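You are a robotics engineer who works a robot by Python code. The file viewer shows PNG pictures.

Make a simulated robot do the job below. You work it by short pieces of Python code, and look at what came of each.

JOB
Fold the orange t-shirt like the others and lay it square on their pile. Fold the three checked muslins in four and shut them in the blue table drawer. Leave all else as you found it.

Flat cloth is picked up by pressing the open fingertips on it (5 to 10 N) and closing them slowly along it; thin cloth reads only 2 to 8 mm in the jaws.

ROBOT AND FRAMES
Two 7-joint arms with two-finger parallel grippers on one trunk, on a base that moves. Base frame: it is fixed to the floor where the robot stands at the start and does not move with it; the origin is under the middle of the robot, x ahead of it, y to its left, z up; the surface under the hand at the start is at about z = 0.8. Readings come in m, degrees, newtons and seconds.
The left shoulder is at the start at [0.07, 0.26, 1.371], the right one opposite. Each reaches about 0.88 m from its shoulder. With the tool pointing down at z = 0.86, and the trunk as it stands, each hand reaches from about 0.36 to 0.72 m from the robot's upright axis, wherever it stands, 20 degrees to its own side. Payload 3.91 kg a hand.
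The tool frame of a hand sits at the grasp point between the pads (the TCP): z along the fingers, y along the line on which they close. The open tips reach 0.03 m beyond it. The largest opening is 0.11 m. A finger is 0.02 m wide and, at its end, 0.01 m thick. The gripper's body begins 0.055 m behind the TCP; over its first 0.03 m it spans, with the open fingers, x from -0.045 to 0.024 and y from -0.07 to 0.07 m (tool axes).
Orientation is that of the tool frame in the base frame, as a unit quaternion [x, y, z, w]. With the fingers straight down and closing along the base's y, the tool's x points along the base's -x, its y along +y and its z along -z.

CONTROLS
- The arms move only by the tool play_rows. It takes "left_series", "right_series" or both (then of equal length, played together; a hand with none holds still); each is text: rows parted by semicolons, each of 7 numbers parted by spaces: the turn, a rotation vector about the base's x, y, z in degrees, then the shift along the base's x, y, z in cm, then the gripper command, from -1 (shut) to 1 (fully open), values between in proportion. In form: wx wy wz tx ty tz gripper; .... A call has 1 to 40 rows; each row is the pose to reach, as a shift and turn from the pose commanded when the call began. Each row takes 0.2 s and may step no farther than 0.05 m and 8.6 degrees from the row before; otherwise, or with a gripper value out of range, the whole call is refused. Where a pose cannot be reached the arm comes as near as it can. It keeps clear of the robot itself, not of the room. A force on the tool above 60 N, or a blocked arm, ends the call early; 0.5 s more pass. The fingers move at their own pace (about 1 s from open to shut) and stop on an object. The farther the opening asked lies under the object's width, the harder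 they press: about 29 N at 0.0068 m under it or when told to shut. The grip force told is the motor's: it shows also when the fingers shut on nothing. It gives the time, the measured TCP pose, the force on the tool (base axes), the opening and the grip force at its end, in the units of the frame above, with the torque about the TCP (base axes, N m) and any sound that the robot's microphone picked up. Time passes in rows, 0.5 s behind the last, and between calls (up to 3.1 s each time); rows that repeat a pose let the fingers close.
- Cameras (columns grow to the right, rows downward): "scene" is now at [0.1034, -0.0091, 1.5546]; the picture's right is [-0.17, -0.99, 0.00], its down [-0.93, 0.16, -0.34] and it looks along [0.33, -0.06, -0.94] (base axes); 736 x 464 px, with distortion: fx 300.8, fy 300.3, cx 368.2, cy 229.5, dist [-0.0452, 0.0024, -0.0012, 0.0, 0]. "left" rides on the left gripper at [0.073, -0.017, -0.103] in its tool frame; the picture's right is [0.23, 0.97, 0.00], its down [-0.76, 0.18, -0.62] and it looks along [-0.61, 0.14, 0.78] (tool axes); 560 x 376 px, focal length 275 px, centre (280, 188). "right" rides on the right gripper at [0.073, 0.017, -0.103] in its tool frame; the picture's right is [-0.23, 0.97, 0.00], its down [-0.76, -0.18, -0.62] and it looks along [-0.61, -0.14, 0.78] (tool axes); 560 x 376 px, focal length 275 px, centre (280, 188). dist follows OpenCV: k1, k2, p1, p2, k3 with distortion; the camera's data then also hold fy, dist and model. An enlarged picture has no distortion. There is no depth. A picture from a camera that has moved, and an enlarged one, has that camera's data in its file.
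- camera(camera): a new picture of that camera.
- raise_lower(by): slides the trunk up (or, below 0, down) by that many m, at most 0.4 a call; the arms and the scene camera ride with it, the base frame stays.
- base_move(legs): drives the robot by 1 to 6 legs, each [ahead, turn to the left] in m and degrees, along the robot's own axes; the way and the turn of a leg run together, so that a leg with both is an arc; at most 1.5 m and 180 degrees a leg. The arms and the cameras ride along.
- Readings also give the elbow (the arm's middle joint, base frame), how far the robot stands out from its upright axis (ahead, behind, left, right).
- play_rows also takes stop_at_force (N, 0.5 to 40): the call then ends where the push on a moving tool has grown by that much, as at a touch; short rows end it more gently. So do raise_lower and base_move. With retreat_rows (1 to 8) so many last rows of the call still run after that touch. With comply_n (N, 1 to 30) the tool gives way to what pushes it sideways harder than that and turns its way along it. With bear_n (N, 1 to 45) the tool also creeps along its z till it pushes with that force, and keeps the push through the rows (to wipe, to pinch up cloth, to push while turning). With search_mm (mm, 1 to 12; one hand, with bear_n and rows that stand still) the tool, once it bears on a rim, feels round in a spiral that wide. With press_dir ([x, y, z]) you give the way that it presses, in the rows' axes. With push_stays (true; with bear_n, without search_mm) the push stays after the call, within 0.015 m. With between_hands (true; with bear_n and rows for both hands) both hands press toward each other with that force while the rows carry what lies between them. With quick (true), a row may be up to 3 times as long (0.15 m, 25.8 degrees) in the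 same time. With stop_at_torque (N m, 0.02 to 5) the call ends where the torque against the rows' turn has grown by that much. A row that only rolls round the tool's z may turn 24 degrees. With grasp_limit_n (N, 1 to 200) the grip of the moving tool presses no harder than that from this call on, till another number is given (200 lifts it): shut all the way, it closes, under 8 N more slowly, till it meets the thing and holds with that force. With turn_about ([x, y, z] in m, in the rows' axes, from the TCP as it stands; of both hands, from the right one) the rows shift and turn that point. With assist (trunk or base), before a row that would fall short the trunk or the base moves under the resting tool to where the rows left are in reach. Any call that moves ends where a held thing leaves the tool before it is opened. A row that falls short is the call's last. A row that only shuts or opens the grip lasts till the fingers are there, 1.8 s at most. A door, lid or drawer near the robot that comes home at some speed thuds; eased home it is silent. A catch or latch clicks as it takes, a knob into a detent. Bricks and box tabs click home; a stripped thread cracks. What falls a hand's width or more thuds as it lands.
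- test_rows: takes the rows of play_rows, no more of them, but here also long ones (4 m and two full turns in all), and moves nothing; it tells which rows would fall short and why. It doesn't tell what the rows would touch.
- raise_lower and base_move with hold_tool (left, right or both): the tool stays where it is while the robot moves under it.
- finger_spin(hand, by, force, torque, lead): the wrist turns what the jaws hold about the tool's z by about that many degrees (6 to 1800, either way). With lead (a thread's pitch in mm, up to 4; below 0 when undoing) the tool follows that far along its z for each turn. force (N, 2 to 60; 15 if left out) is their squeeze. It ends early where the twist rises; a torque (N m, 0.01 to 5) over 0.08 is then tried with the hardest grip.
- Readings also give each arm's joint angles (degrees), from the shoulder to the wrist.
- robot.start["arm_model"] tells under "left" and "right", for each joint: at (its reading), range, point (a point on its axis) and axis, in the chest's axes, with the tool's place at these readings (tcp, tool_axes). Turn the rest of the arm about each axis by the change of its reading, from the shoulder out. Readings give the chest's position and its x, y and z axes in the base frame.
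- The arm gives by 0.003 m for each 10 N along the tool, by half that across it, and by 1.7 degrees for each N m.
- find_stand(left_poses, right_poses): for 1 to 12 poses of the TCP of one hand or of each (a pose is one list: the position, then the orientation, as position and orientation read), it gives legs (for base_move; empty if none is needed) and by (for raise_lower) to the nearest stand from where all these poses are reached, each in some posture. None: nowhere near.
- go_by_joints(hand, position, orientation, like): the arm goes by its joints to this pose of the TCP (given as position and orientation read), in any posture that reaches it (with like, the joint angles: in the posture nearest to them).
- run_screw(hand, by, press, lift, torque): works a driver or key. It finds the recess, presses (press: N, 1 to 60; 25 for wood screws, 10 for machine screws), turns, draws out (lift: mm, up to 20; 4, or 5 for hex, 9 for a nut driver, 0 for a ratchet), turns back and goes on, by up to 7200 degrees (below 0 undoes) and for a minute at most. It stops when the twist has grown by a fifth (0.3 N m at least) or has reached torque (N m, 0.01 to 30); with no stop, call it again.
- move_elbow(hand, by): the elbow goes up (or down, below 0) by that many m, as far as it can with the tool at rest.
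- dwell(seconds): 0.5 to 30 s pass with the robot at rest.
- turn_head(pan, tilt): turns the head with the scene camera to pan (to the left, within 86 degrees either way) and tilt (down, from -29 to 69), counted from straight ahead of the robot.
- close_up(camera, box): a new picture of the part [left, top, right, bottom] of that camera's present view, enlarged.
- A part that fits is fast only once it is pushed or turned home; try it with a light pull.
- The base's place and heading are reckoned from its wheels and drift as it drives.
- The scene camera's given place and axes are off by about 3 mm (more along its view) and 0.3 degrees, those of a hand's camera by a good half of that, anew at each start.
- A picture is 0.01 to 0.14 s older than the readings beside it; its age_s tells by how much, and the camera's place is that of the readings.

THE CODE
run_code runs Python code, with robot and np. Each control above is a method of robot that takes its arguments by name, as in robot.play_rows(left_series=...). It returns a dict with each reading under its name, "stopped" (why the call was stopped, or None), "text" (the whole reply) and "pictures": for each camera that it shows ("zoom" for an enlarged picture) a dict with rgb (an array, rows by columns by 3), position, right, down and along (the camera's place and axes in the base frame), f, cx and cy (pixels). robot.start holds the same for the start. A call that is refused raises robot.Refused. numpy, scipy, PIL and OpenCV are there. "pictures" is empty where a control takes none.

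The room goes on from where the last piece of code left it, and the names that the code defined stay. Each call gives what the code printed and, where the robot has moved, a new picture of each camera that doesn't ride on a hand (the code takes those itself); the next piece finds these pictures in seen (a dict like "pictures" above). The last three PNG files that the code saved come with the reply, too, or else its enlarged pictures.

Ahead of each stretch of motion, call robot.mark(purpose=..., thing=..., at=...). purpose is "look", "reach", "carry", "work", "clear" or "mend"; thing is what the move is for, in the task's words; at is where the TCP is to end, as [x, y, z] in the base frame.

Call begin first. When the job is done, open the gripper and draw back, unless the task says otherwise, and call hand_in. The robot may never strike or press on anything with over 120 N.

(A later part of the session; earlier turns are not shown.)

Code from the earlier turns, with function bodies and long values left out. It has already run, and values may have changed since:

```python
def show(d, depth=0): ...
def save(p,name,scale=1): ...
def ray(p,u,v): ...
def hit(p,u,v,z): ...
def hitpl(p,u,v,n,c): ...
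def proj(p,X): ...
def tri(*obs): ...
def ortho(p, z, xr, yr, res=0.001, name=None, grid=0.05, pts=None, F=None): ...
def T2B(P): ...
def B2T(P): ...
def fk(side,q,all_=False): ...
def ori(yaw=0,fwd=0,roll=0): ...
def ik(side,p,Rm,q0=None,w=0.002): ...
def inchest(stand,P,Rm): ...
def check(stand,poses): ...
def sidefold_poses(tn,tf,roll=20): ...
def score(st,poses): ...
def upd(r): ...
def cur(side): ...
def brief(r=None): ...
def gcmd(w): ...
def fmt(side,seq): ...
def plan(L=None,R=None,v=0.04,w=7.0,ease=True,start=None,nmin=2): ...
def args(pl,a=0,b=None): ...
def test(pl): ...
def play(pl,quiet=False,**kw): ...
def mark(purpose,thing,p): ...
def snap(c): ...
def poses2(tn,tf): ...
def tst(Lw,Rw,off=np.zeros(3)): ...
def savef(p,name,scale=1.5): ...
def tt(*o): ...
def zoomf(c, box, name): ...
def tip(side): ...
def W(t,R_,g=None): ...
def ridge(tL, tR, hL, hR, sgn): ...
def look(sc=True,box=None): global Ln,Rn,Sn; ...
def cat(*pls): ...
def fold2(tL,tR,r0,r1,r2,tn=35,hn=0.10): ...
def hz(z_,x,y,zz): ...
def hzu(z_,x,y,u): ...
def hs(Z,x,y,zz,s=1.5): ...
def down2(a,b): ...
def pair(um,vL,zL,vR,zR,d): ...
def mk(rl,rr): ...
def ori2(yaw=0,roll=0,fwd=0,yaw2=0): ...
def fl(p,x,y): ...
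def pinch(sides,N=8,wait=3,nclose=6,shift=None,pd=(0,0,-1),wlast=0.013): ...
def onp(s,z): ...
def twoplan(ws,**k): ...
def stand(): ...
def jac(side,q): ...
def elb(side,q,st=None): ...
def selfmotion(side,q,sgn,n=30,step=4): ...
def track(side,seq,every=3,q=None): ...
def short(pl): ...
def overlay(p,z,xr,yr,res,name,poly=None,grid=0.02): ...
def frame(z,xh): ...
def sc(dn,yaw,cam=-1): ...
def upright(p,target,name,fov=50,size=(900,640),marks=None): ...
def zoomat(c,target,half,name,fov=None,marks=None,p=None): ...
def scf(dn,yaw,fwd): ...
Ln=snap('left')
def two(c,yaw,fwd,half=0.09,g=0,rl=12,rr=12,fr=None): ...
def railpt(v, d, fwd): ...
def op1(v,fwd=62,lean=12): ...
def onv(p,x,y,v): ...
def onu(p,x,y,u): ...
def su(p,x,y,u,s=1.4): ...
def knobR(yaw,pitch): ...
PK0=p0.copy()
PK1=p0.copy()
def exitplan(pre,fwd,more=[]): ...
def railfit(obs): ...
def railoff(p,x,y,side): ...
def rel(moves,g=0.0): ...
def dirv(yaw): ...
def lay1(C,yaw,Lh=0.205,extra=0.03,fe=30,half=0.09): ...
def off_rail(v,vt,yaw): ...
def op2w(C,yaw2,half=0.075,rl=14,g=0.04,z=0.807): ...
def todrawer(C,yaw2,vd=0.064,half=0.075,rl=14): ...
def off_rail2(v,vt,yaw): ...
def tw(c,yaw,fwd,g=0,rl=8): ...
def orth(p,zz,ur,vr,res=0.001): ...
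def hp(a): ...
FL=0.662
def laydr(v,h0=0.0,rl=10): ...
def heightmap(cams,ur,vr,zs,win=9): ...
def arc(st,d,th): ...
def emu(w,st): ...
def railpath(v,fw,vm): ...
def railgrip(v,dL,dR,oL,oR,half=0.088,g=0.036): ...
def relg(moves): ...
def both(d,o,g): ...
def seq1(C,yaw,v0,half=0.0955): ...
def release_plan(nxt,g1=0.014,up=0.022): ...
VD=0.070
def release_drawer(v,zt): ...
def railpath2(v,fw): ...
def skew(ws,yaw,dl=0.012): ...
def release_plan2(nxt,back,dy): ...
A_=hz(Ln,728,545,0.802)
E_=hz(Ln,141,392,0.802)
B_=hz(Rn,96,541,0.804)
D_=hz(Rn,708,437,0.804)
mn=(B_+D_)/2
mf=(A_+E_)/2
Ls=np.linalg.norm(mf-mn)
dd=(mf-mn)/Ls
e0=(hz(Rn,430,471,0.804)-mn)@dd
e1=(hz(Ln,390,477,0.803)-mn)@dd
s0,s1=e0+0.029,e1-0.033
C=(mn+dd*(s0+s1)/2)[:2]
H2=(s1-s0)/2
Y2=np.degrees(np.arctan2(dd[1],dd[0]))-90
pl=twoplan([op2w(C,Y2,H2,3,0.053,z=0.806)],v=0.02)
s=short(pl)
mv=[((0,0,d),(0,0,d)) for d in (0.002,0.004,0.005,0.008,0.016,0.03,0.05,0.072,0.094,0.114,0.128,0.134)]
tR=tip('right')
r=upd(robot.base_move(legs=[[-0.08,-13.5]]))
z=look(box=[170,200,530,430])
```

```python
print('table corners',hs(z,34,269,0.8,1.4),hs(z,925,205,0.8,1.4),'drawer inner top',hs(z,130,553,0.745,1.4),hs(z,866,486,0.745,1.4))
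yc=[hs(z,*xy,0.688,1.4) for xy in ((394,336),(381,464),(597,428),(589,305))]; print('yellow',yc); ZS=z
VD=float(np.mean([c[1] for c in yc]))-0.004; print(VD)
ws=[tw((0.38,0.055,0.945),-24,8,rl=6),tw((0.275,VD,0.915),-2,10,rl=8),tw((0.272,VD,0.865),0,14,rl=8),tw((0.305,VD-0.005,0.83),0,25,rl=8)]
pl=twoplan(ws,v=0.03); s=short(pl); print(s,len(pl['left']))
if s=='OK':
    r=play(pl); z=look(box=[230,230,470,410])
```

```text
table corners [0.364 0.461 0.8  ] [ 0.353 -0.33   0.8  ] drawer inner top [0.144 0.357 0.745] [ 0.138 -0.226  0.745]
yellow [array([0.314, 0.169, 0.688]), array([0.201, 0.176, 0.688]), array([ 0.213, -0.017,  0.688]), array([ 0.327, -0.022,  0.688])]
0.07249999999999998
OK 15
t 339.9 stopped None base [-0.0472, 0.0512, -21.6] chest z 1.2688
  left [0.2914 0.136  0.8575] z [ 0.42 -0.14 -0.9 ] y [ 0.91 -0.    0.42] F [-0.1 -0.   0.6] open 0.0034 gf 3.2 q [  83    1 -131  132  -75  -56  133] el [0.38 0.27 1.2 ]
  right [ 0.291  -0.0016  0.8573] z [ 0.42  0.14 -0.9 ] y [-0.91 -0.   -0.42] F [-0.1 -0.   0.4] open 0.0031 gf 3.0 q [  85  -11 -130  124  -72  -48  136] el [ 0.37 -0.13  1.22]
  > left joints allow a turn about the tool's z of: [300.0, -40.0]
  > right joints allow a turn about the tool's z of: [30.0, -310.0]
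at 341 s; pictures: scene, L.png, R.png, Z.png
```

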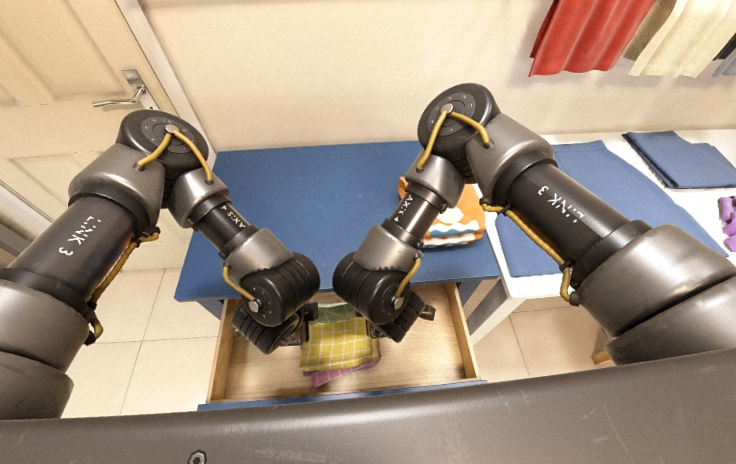

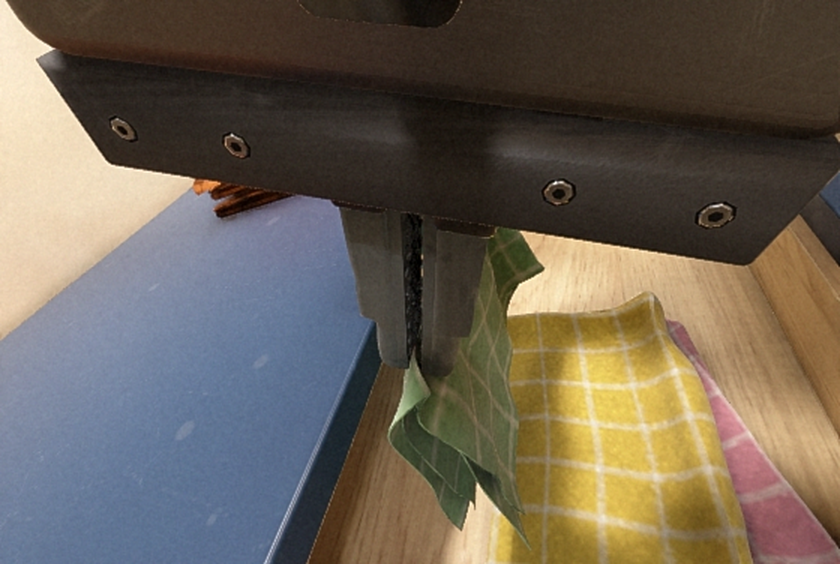

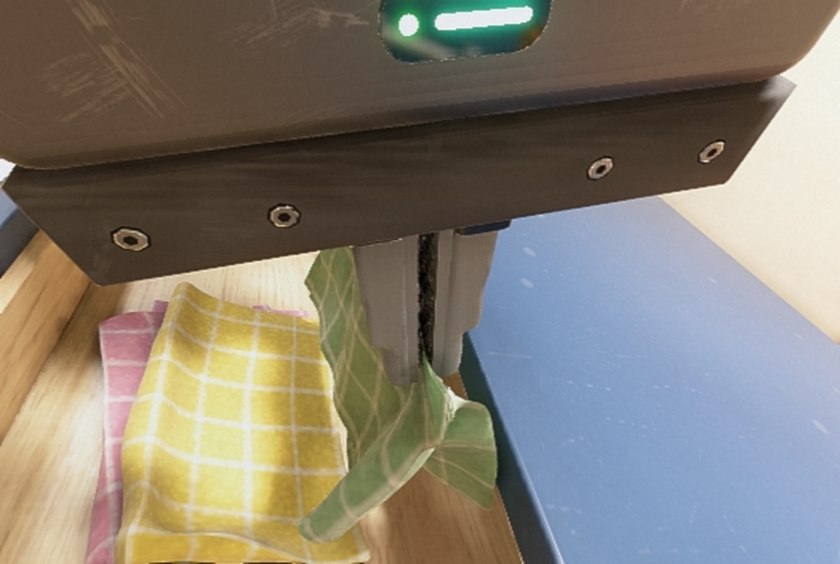

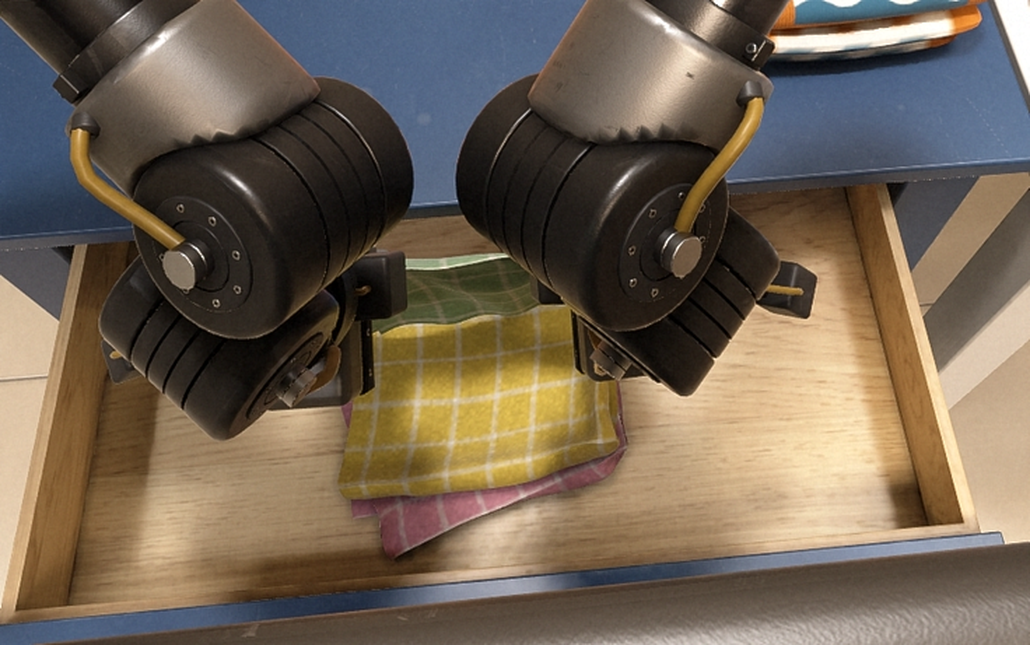

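```python
print('near corner',tt(fl(Ln,543,268),fl(Rn,308,538)),'wave',tt(fl(Ln,519,425),fl(Rn,305,283)))
for zz in (0.735,0.725,0.715): print(zz,hz(Ln,531,551,zz),hz(Ln,461,531,zz),hz(Rn,488,510,zz))
zs_=np.arange(0.665,0.72,0.002)
for cams in ([Ln,ZS],[Rn,ZS]):
    H,Q=heightmap(cams,(0.19,0.33),(-0.03,0.19),zs_)
    print(np.where(Q[10::20,10::20]>0.5,np.round((H[10::20,10::20]-FL)*1000),np.nan))
```

```text
near corner (array([ 0.283 , -0.0242,  0.7333]), array([0.0021, 0.0021])) wave (array([0.2841, 0.1169, 0.7545]), array([0.0018, 0.0018]))
0.735 [0.283 0.163 0.735] [0.315 0.159 0.735] [ 0.379 -0.021  0.735]
0.725 [0.286 0.16  0.725] [0.319 0.155 0.725] [ 0.386 -0.017  0.725]
0.715 [0.288 0.157 0.715] [0.323 0.152 0.715] [ 0.394 -0.014  0.715]
[[nan nan nan nan nan nan nan nan nan nan nan]
 [nan nan nan nan 13. nan 13. 13. 13. 13. nan]
 [nan nan nan 13. 13. 13. 13. 13. 13. nan 23.]
 [nan nan nan 13. 11. 11. 11. 13. 15. nan 13.]
 [nan nan nan nan 11. 11. 13. 15. 17. nan 13.]
 [nan nan nan nan nan nan nan nan nan nan nan]
 [nan nan nan nan 27. 27. nan 35. 37. nan 25.]]
[[nan nan nan nan nan nan nan  3. nan nan 19.]
 [nan nan  3.  5.  5.  5.  5.  5.  5. nan 21.]
 [nan  5.  5.  5.  5.  5.  5.  5.  7. nan 13.]
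 [nan  5.  5.  3.  3.  3.  3.  5.  7. nan nan]
 [nan  5.  5.  3.  3.  3.  5.  7. nan nan nan]
 [nan nan nan nan nan 15. 17. 21. nan nan nan]
 [nan nan 17. 17. 17.  9. 11.  5. nan nan nan]]
at 341 s; pictures: none, as the robot has not moved
```

```python
lay=[tw((0.337,VD-0.005,0.795),0,28,rl=8),tw((0.331,VD-0.005,0.768),0,26,rl=8),tw((0.29,VD-0.003,0.750),0,22,rl=8),tw((0.25,VD,0.724),0,17,rl=9),tw((0.227,VD+0.001,0.702),0,16,rl=9)]
pl=twoplan(lay,v=0.018); s=short(pl); print(s,len(pl['left']))
if s=='OK':
    mark('carry','green muslin',lay[-1][0][0])
    r=play(pl); z=look(box=[270,280,410,380])
```

```text
OK 13
t 344.6 stopped None base [-0.0472, 0.0512, -21.6] chest z 1.2685
  left [0.2191 0.1437 0.7305] z [ 0.27 -0.15 -0.95] y [0.96 0.   0.28] F [-0.1 -1.   0.5] open 0.0034 gf 3.3 q [  58   18 -125  117  -48  -63   85] el [0.31 0.38 1.06]
  right [0.2189 0.004  0.73  ] z [ 0.27  0.16 -0.95] y [-0.96  0.   -0.28] F [0.  0.8 0.4] open 0.0034 gf 3.4 q [  61   -1 -127  109  -59  -57  105] el [ 0.32 -0.2   1.07]
  > left joints allow a turn about the tool's z of: [270.0, -300.0]
  > right joints allow a turn about the tool's z of: [290.0, -290.0]
at 345 s; pictures: scene, L.png, R.png, Z.png
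```

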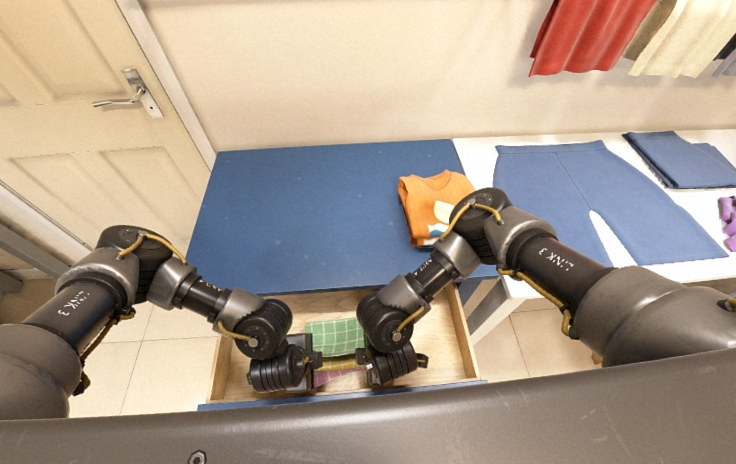

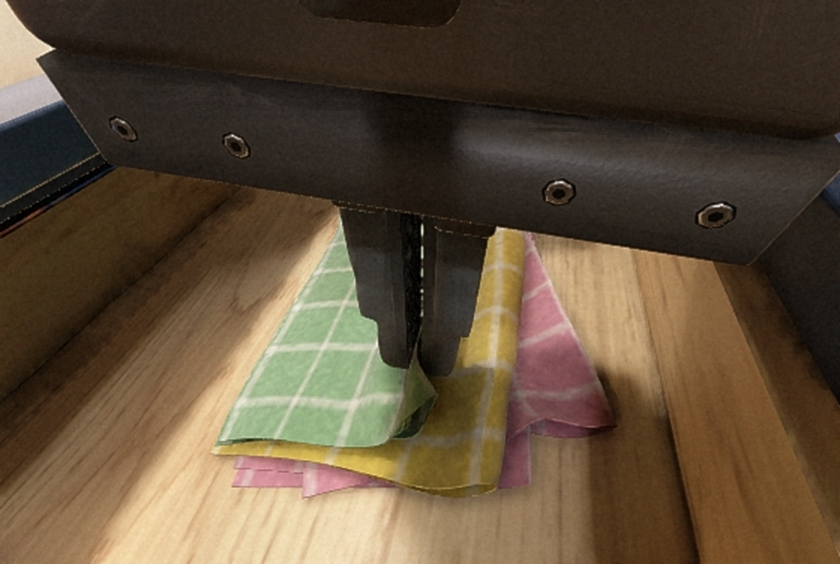

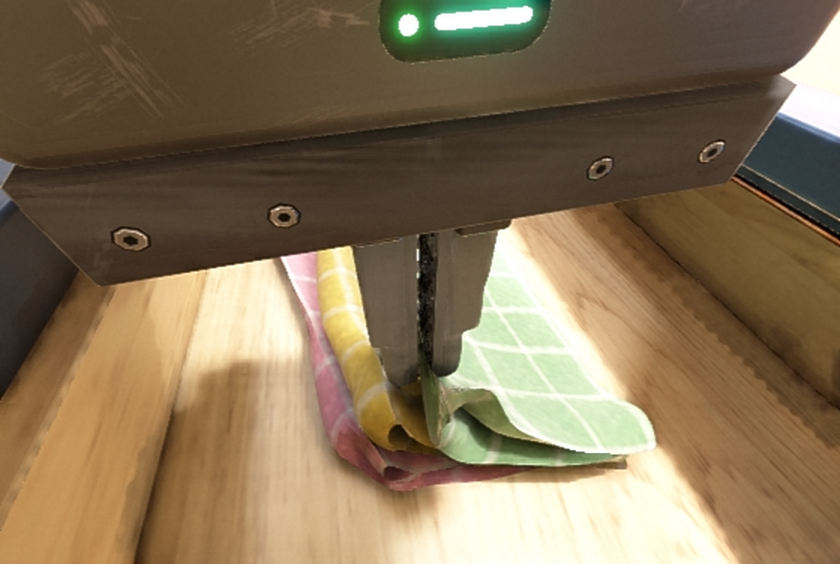

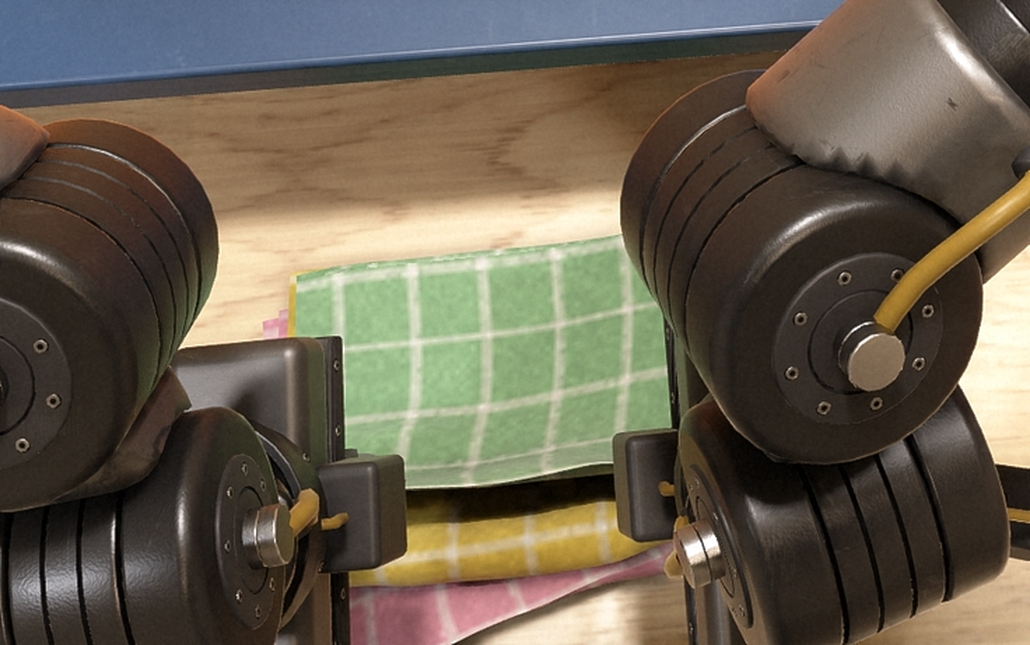

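```python
vv=VD+0.001
a=twoplan([tw((0.221,vv,0.698),0,16,rl=9)],v=0.01,ease=False,nmin=1)
b={s:[(a[s][-1][0],a[s][-1][1],0.02)] for s in a}
c=twoplan([tw((0.216,vv,0.722),0,15,g=0.028,rl=9),tw((0.214,vv,0.765),0,14,g=0.03,rl=10),two((0.22,vv,0.83),0,12,0.12,0.04,14,14)],start={s:b[s][-1] for s in b},v=0.03)
pl=cat(a,b,c); s=short(pl); print(s,len(pl['left']))
if s=='OK':
    mark('clear','green muslin',c['left'][-1][0])
    r=play(pl); z=look(box=[270,290,410,390])
```

```text
OK 10
t 348.2 stopped None base [-0.0472, 0.0512, -21.6] chest z 1.2679
  left [0.2138 0.1994 0.8584] z [ 0.2  -0.25 -0.95] y [ 0.98 -0.    0.21] F [-0.2  0.2  0.7] open 0.0393 gf 0.0 q [  72   28 -120  144  -66  -56  104] el [0.33 0.44 1.15]
  right [ 0.2142 -0.0537  0.8593] z [ 0.2   0.24 -0.95] y [-0.98 -0.   -0.2 ] F [-0.2 -0.3  0.4] open 0.0393 gf 0.0 q [  79    3 -126  138  -69  -52  129] el [ 0.37 -0.23  1.18]
  > left joints allow a turn about the tool's z of: [280.0, -70.0]
  > right joints allow a turn about the tool's z of: [40.0, -300.0]
at 348 s; pictures: scene, L.png, R.png, Z.png
```

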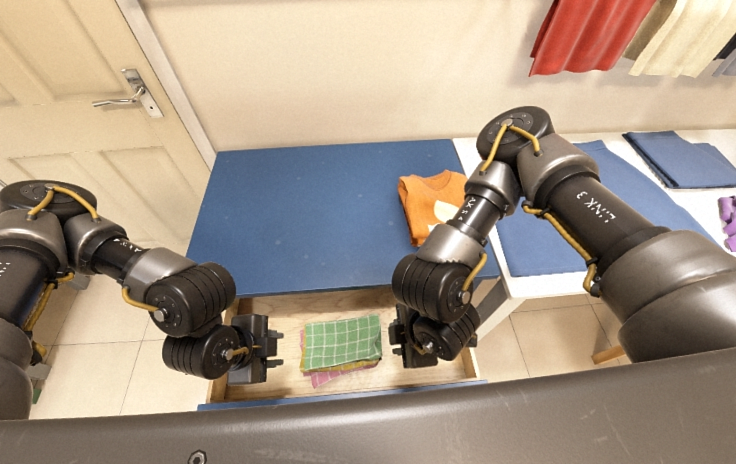

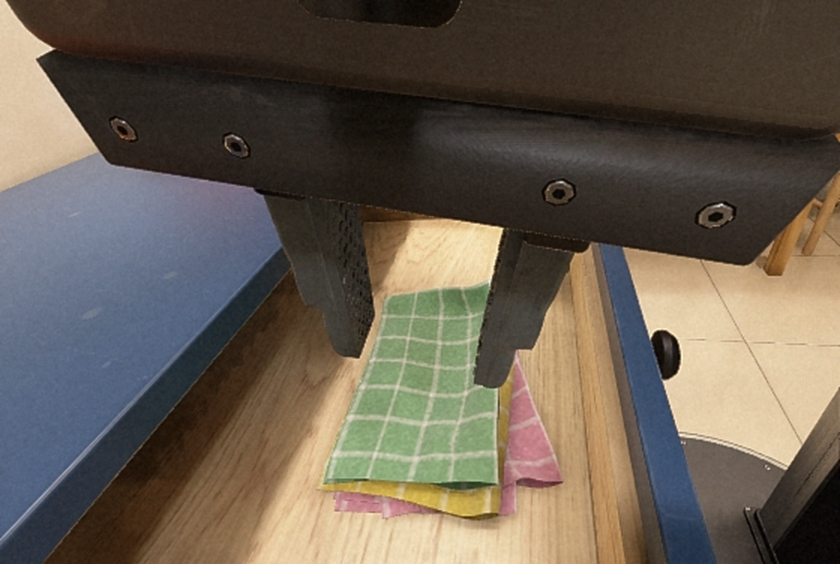

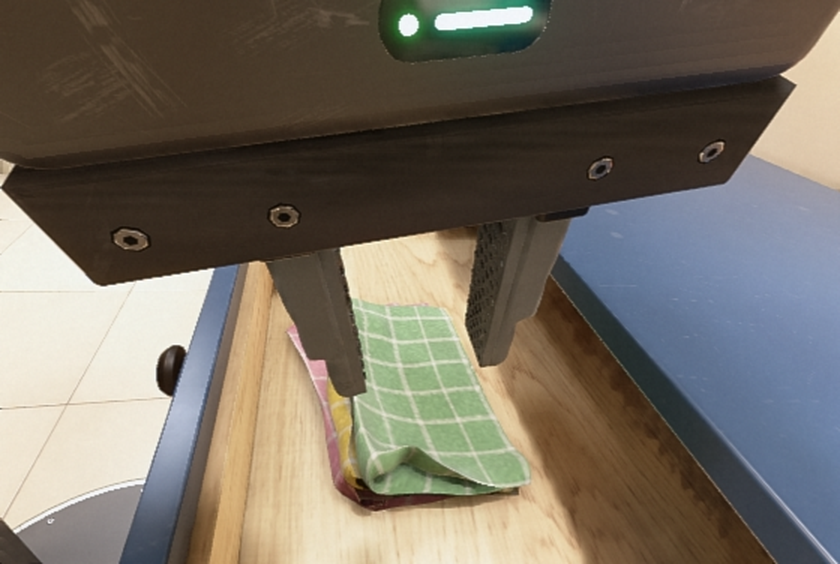

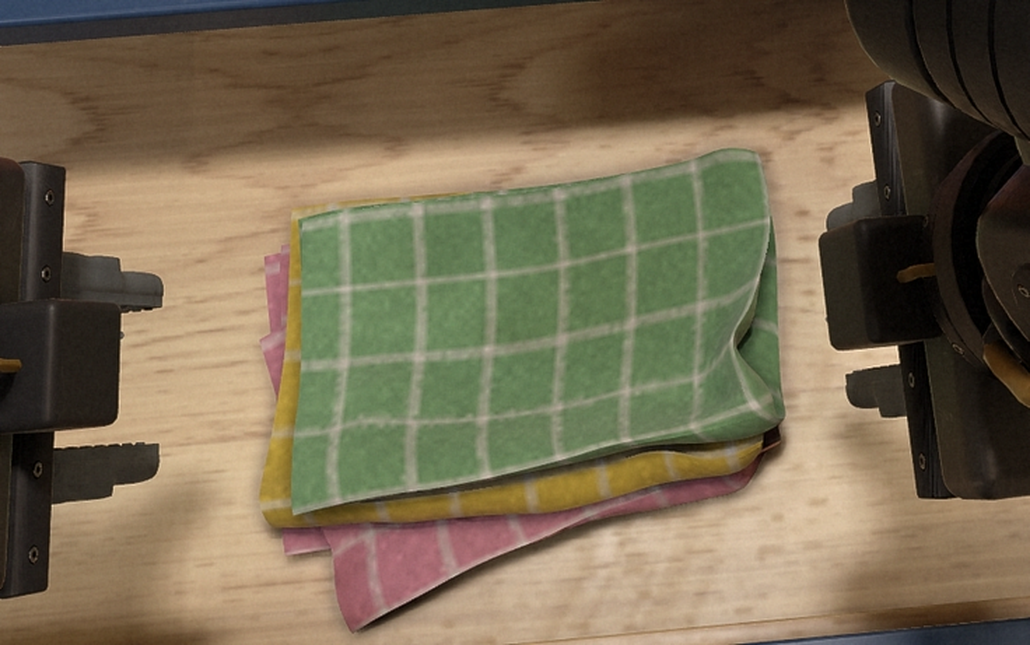

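```python
zr2=zoomf('right',[300,370,560,540],'R.png'); zl=zoomf('left',[300,380,580,560],'L.png')
print('hump',tt((z,737/1.4,342/1.4),fl(Rn,410,447)))
print('near-left corner',tt((z,292/1.4,514/1.4),fl(Ln,497,483)),'far-left',tt((z,301/1.4,220/1.4),fl(Ln,325,478)))
print('far-right',tt((z,757/1.4,153/1.4),fl(Rn,529,482)))
print('knob',tt(fl(Ln,664,354),fl(Rn,173,370)))
zs_=np.arange(0.665,0.73,0.002)
H,Q=heightmap([Ln,Rn],(0.19,0.33),(-0.03,0.19),zs_,win=7)
print(np.where(Q[5::15,10::20]>0.5,np.round((H[5::15,10::20]-FL)*1000),np.nan))
```

```text
hump (array([ 0.2415, -0.0095,  0.7068]), array([0.0001, 0.0001]))
near-left corner (array([0.1983, 0.1636, 0.6934]), array([0.0003, 0.0003])) far-left (array([0.315 , 0.1666, 0.6761]), array([0.0002, 0.0002]))
far-right (array([ 0.3254, -0.0274,  0.6766]), array([0.0003, 0.0003]))
knob (array([0.0931, 0.0654, 0.7083]), array([0.0016, 0.0016]))
[[43. 45.  9. 47.  7. nan 11. 23. 47. 35. 43.]
 [47. 53. 11. 11. 11. 47. 13. 13. 13. 13. 59.]
 [nan nan 11. 11. 29. 43. 13. 29. 29. 67. 67.]
 [nan nan 13. 11. 43. 43. 29. 29. 29. nan nan]
 [nan nan 13. 11. 27. 27. 27. 27. 29. nan nan]
 [nan nan nan nan 65. 41. 27. 27. nan nan 33.]
 [nan nan nan nan 65. 43. 21. nan nan nan nan]
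 [nan nan nan nan 65. 67. 21. nan nan nan 53.]
 [nan nan nan nan 65. 67. nan nan nan nan 57.]]
at 348 s; pictures: R.png, L.png
```

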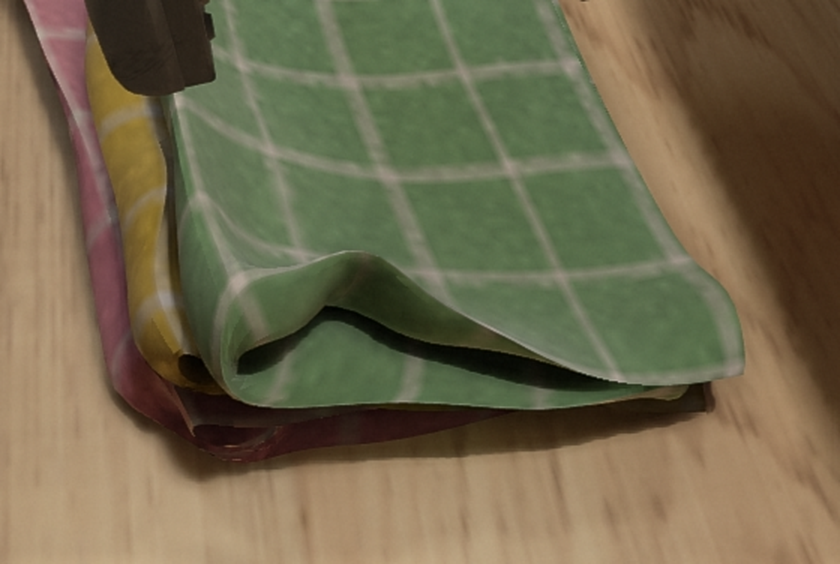

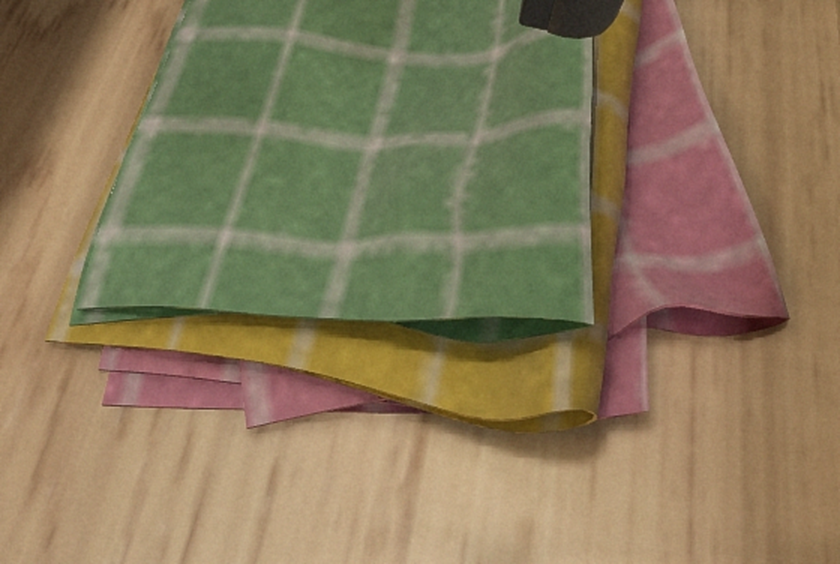

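```python
KO=np.array([0.0935,0.0652,0.7072]); Rk=knobR(33,10); tK=KO+0.011*Rk[:,2]
pG=W(tK,Rk)[0]; print(pG,PK1)
def toknob(mids):
    return mids+[(pG+[-0.022,0.10,0.09],knobR(38,14),0.055),(pG+[-0.024,0.045,0.003],Rk,0.055),(pG,Rk,0.052)]
cands={'a':[W((0.19,0.19,0.825),knobR(65,45),0.045),W((0.10,0.17,0.83),knobR(50,25),0.05)],
       'b':[W((0.21,0.17,0.82),knobR(75,35),0.045),W((0.10,0.16,0.83),knobR(60,20),0.05)],
       'c':[W((0.24,0.17,0.82),knobR(55,40),0.045),W((0.12,0.17,0.83),knobR(45,20),0.05)]}
for k,m in cands.items():
    pl=plan(L=toknob(m)); push=plan(L=[(pG+[0.28,-0.003,0],Rk,0.0)],start={'left':pl['left'][-1]})
    print(k,len(pl['left']),short(pl),'||',short(cat(pl,push)))
track('left',plan(L=toknob(cands['a']))['left'],2)
```

```text
[0.0778 0.0754 0.7105] [0.0798 0.0753 0.7117]
a 29 OK || OK
b 35 OK || OK
c 23 OK || OK
left 1 [0.214 0.2   0.858] [  70   31 -117  144  -65  -56   96] 0.0 [0.32 0.46 1.14]
left 3 [0.213 0.203 0.856] [  59   44 -104  143  -55  -55   57] 0.0 [0.25 0.53 1.11]
left 5 [0.211 0.206 0.854] [ 48  52 -95 141 -43 -50  23] 0.0 [0.19 0.57 1.1 ]
left 7 [0.207 0.208 0.852] [ 41  57 -91 140 -33 -45  -1] 0.0 [0.16 0.59 1.09]
left 9 [0.202 0.209 0.851] [ 36  60 -88 139 -25 -41 -19] 0.0 [0.13 0.6  1.09]
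left 11 [0.195 0.209 0.849] [ 30  62 -87 138 -18 -38 -34] 0.0 [0.11 0.61 1.09]
left 13 [0.187 0.209 0.847] [ 24  64 -86 138  -9 -35 -47] 0.0 [0.08 0.62 1.09]
left 15 [0.175 0.209 0.846] [ 16  64 -85 137   2 -32 -61] 0.0 [0.06 0.62 1.08]
left 17 [0.132 0.202 0.845] [ -1  63 -86 137  24 -22 -80] 0.0 [0.   0.61 1.07]
left 19 [0.088 0.192 0.843] [-14  58 -87 132  39  -6 -89] 0.0 [-0.05  0.6   1.05]
left 21 [0.065 0.184 0.828] [-21  51 -87 123  47   8 -89] 0.0 [-0.09  0.57  1.02]
left 23 [0.055 0.173 0.794] [-24  43 -85 110  53  17 -84] 0.0 [-0.12  0.52  0.99]
left 25 [0.054 0.145 0.735] [-25  31 -81  92  55  25 -76] 0.0 [-0.13  0.46  0.96]
left 27 [0.059 0.105 0.712] [-24  24 -80  83  55  26 -75] 0.0 [-0.14  0.41  0.94]
left 29 [0.078 0.075 0.71 ] [-21  20 -80  82  53  23 -77] 0.0 [-0.13  0.39  0.93]
at 348 s; pictures: scene
```

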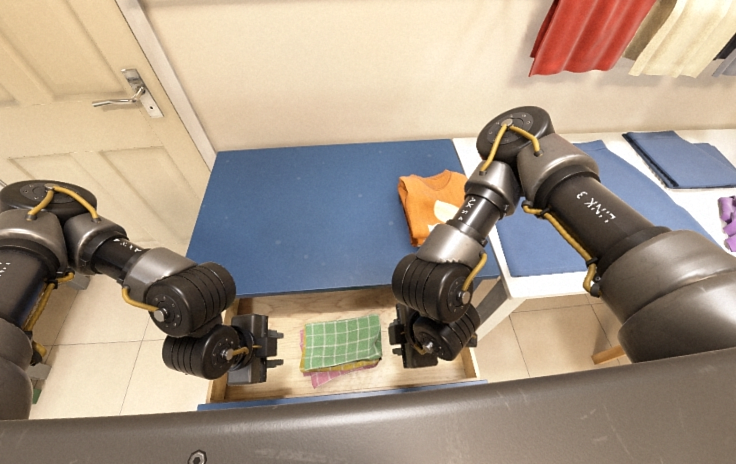

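```python
def handpts(g):
    P=[]
    for zt in (0.03,0.0,-0.03,-0.055):
        for x in (-0.011,0.011):
            for y in (-1,1): P+=[(x,y*(g/2+0.013),zt),(x,y*g/2,zt)]
    for zt in (-0.055,-0.085,-0.11):
        for x in (-0.045,0.024):
            for y in (-0.07,0,0.07): P.append((x,y,zt))
    for x in (0.055,0.095):
        for y in (-0.04,0.01):
            for zt in (-0.085,-0.125): P.append((x,y,zt))
    for zt in (-0.14,-0.18,-0.22,-0.27):
        for a in np.arange(0,6.28,0.785): P.append((0.058*np.cos(a),0.058*np.sin(a),zt))
    return np.array(P)
def boxd(X,lo,hi): return np.linalg.norm(np.maximum(np.maximum(np.array(lo)-X,X-np.array(hi)),0),axis=1).min()
def clear(seq):
    return [(round(float(boxd(P+handpts(g)@Rm.T,(0.12,-0.245,0.645),(0.40,0.385,0.768))),3),round(float(boxd(P+handpts(g)@Rm.T,(0.357,-0.33,0.78),(0.88,0.46,0.80))),3)) for P,Rm,g in seq]
m=[W((0.225,0.175,0.83),knobR(55,40),0.045),W((0.11,0.17,0.84),knobR(45,20),0.05)]
pl=plan(L=toknob(m)); s=short(pl); cl=clear(pl['left']); print(s,len(pl['left']),cl)
```

```text
OK 23 [(0.051, 0.109), (0.049, 0.108), (0.046, 0.108), (0.043, 0.109), (0.041, 0.11), (0.039, 0.112), (0.037, 0.114), (0.036, 0.116), (0.035, 0.118), (0.035, 0.12), (0.035, 0.123), (0.034, 0.128), (0.034, 0.154), (0.035, 0.192), (0.036, 0.229), (0.037, 0.252), (0.039, 0.265), (0.04, 0.265), (0.031, 0.266), (0.029, 0.268), (0.026, 0.266), (0.013, 0.253), (0.006, 0.245)]
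at 348 s; pictures: scene
```

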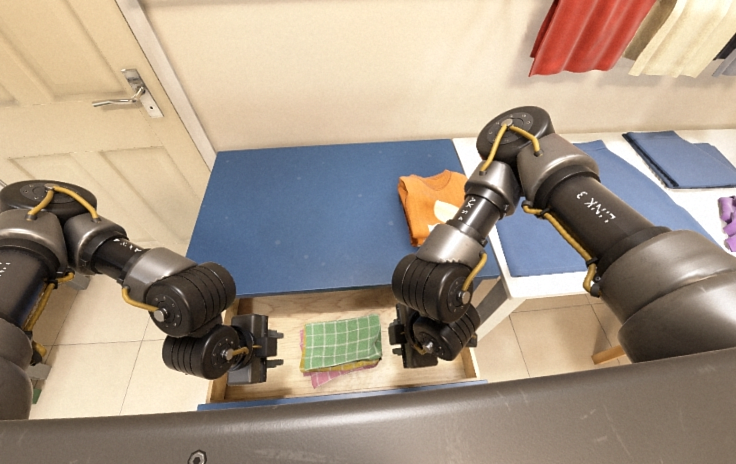

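```python
mark('reach','blue table drawer knob',pG)
a=pl['left'][-1]; pl['left']+=[(a[0],a[1],0.0)]
r=play(pl); z=look(box=[190,240,510,430])
```

```text
t 353.9 stopped None base [-0.0472, 0.0512, -21.6] chest z 1.2686
  left [0.0779 0.0749 0.7121] z [ 0.83 -0.54 -0.16] y [ 0.14 -0.08  0.99] F [ 0.8 -0.   4.7] open 0.0351 gf 28.9 q [-27  19 -69  84  44  28 -82] el [-0.15  0.39  0.94]
  right [ 0.2143 -0.0541  0.8591] z [ 0.2   0.24 -0.95] y [-0.98 -0.   -0.2 ] F [ 0.  -0.3  0.4] open 0.0393 gf 0.0 q [  79    3 -126  138  -69  -52  128] el [ 0.37 -0.23  1.18]
  > left joints allow a turn about the tool's z of: [100.0, -300.0]
at 354 s; pictures: scene, L.png, R.png, Z.png
```

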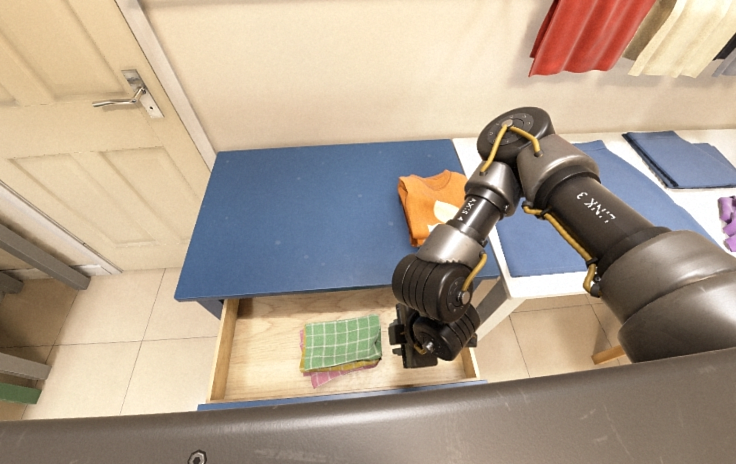

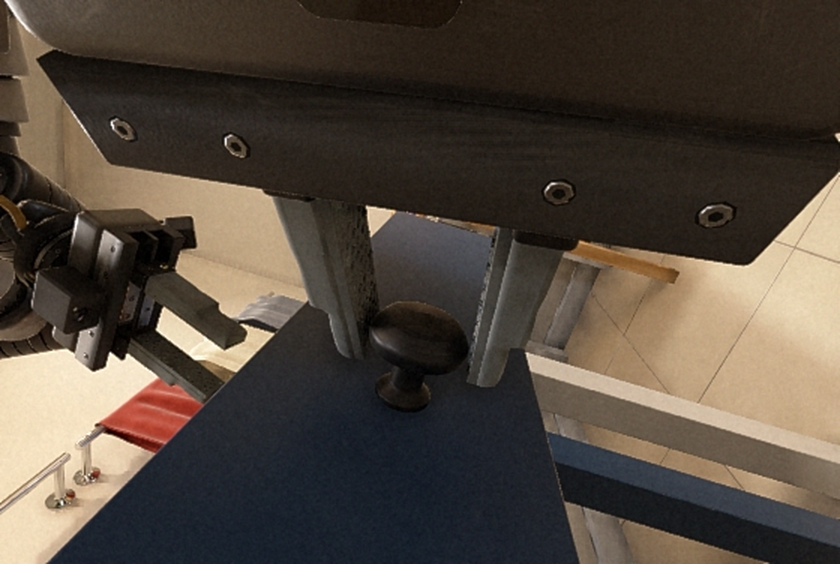

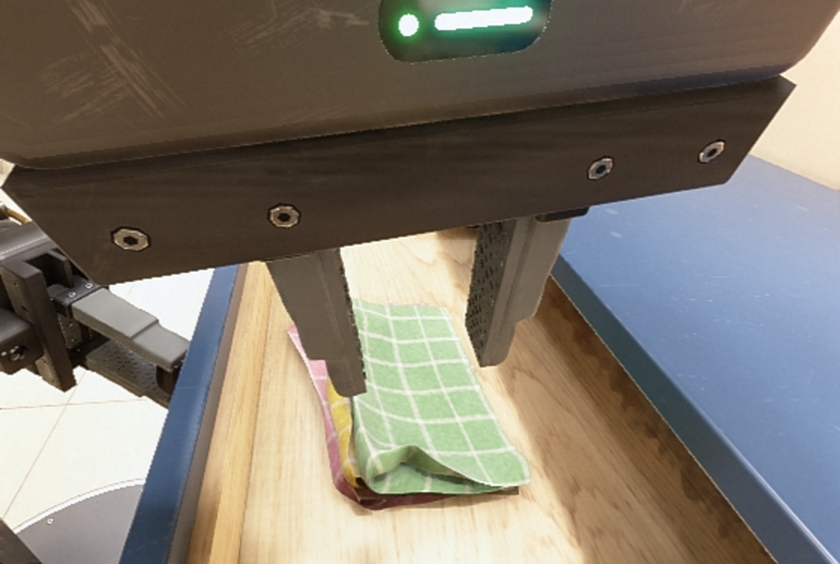

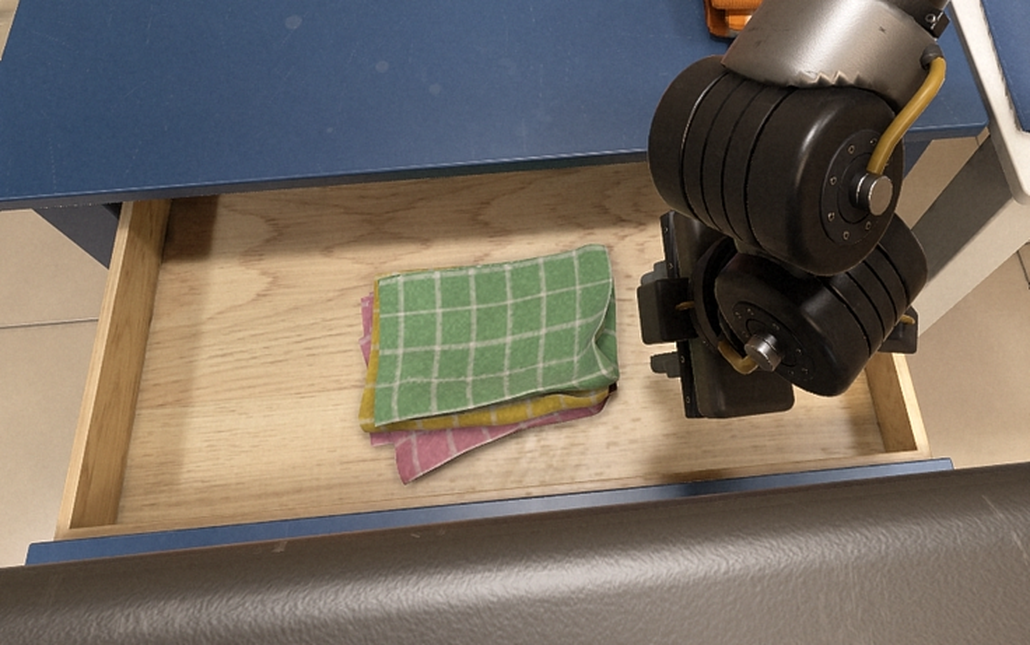

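```python
p0,R0=cur('left'); PS=p0.copy()
mark('work','blue table drawer',p0+[0.278,-0.004,0])
pl=plan(L=[(p0+[0.15,-0.0025,0.0005],R0,0.0)],v=0.018); print(short(pl),len(pl['left']))
r=play(pl,comply_n=8)
z=look(box=[230,250,450,380])
```

```text
OK 11
t 356.6 stopped None base [-0.0472, 0.0512, -21.6] chest z 1.2686
  left [0.2259 0.0733 0.7122] z [ 0.83 -0.54 -0.17] y [ 0.14 -0.09  0.99] F [-3.2  2.5  6. ] open 0.0351 gf 28.9 q [-13  19 -64  86  34  15 -78] el [-0.06  0.39  0.91]
  right [ 0.2138 -0.0537  0.8595] z [ 0.2   0.24 -0.95] y [-0.98 -0.   -0.2 ] F [-0.  -0.4  0.3] open 0.0393 gf 0.1 q [  79    3 -126  138  -69  -52  128] el [ 0.37 -0.23  1.18]
  > left joints allow a turn about the tool's z of: [110.0, -280.0]
at 357 s; pictures: scene, L.png, R.png, Z.png
```

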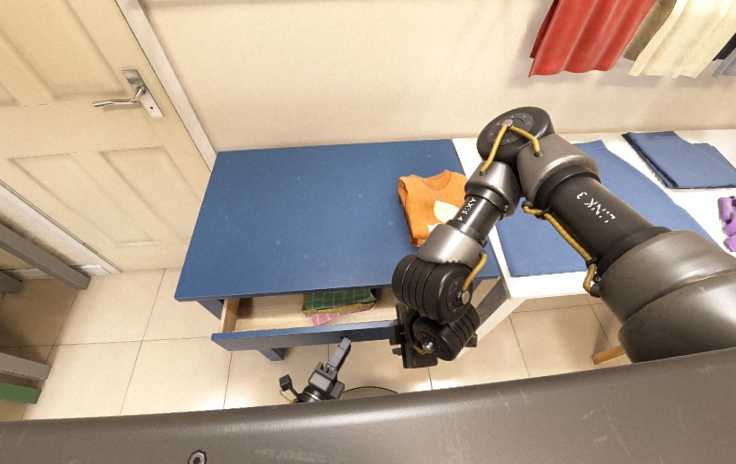

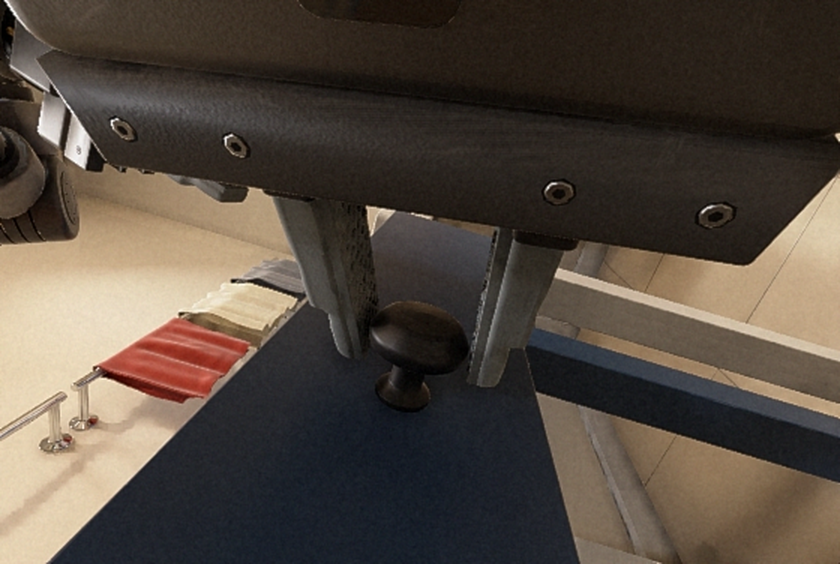

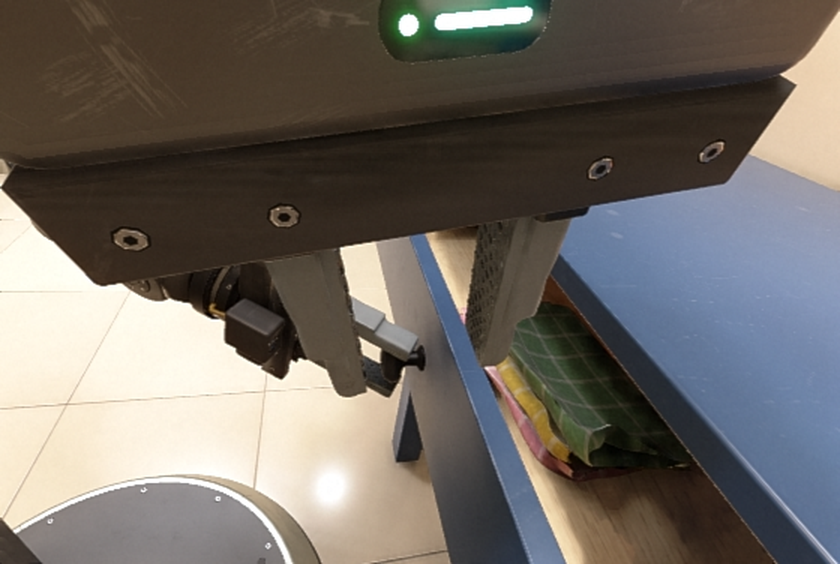

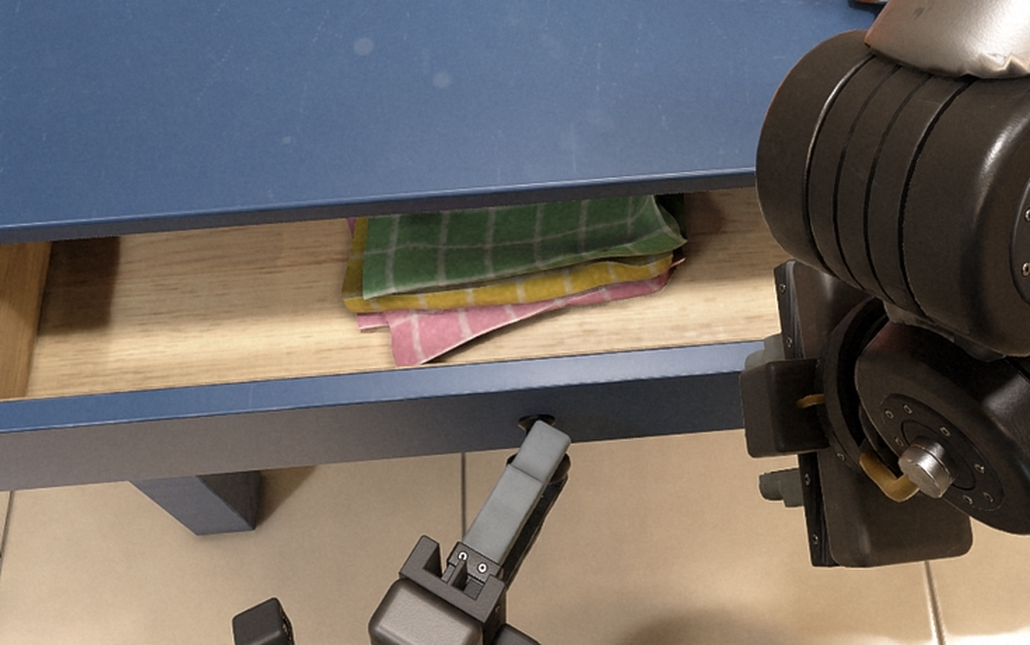

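```python
p0,R0=cur('left')
pl=plan(L=[(np.array([0.340,p0[1]-0.0012,p0[2]+0.0006]),R0,0.0)],v=0.02)
r=play(pl,comply_n=8)
if not r['stopped']:
    p0,R0=cur('left')
    pl=plan(L=[(np.array([0.365,p0[1]-0.0003,p0[2]]),R0,0.0)],v=0.003,ease=False)
    r=play(pl,stop_at_force=7)
z=look(box=[230,240,450,370]); print(cur('left')[0],PK0)
```

```text
t 358.7 stopped None base [-0.0472, 0.0512, -21.6] chest z 1.2686
  left [0.3434 0.0721 0.7122] z [ 0.83 -0.53 -0.17] y [ 0.14 -0.09  0.99] F [2.6 0.4 1.5] open 0.0351 gf 28.7 q [ -1  16 -60  79  27  10 -71] el [0.01 0.37 0.9 ]
  right [ 0.2146 -0.0539  0.8592] z [ 0.2   0.24 -0.95] y [-0.98 -0.   -0.2 ] F [-0.  -0.5  0.4] open 0.0393 gf 0.1 q [  79    3 -126  138  -69  -52  129] el [ 0.37 -0.23  1.18]
  > left joints allow a turn about the tool's z of: [130.0, -240.0]
t 360.9 stopped stopped in row 8 (left hand): the force on the tool changed by as much as was asked; the commanded pose now lies on the row's line, as far along as the tool got base [-0.0472, 0.0512, -21.6] chest z 1.2687
  left [0.3563 0.0719 0.7122] z [ 0.83 -0.53 -0.16] y [ 0.14 -0.09  0.99] F [-1.3  1.5  4.7] open 0.0351 gf 28.9 q [  0  16 -60  77  26  10 -71] el [0.02 0.37 0.9 ]
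  right [ 0.2138 -0.0539  0.8594] z [ 0.2   0.24 -0.95] y [-0.98 -0.   -0.2 ] F [-0.2 -0.4  0.3] open 0.0393 gf 0.1 q [  79    3 -126  138  -69  -52  128] el [ 0.37 -0.23  1.18]
  > left joints allow a turn about the tool's z of: [140.0, -230.0]
  > heard: click
  > stopped in row 8 (left hand): the force on the tool changed by as much as was asked; the commanded pose now lies on the row's line, as far along as the tool got
[0.3563 0.0719 0.7122] [0.3581 0.0717 0.712 ]
at 361 s; pictures: scene, L.png, R.png, Z.png
```

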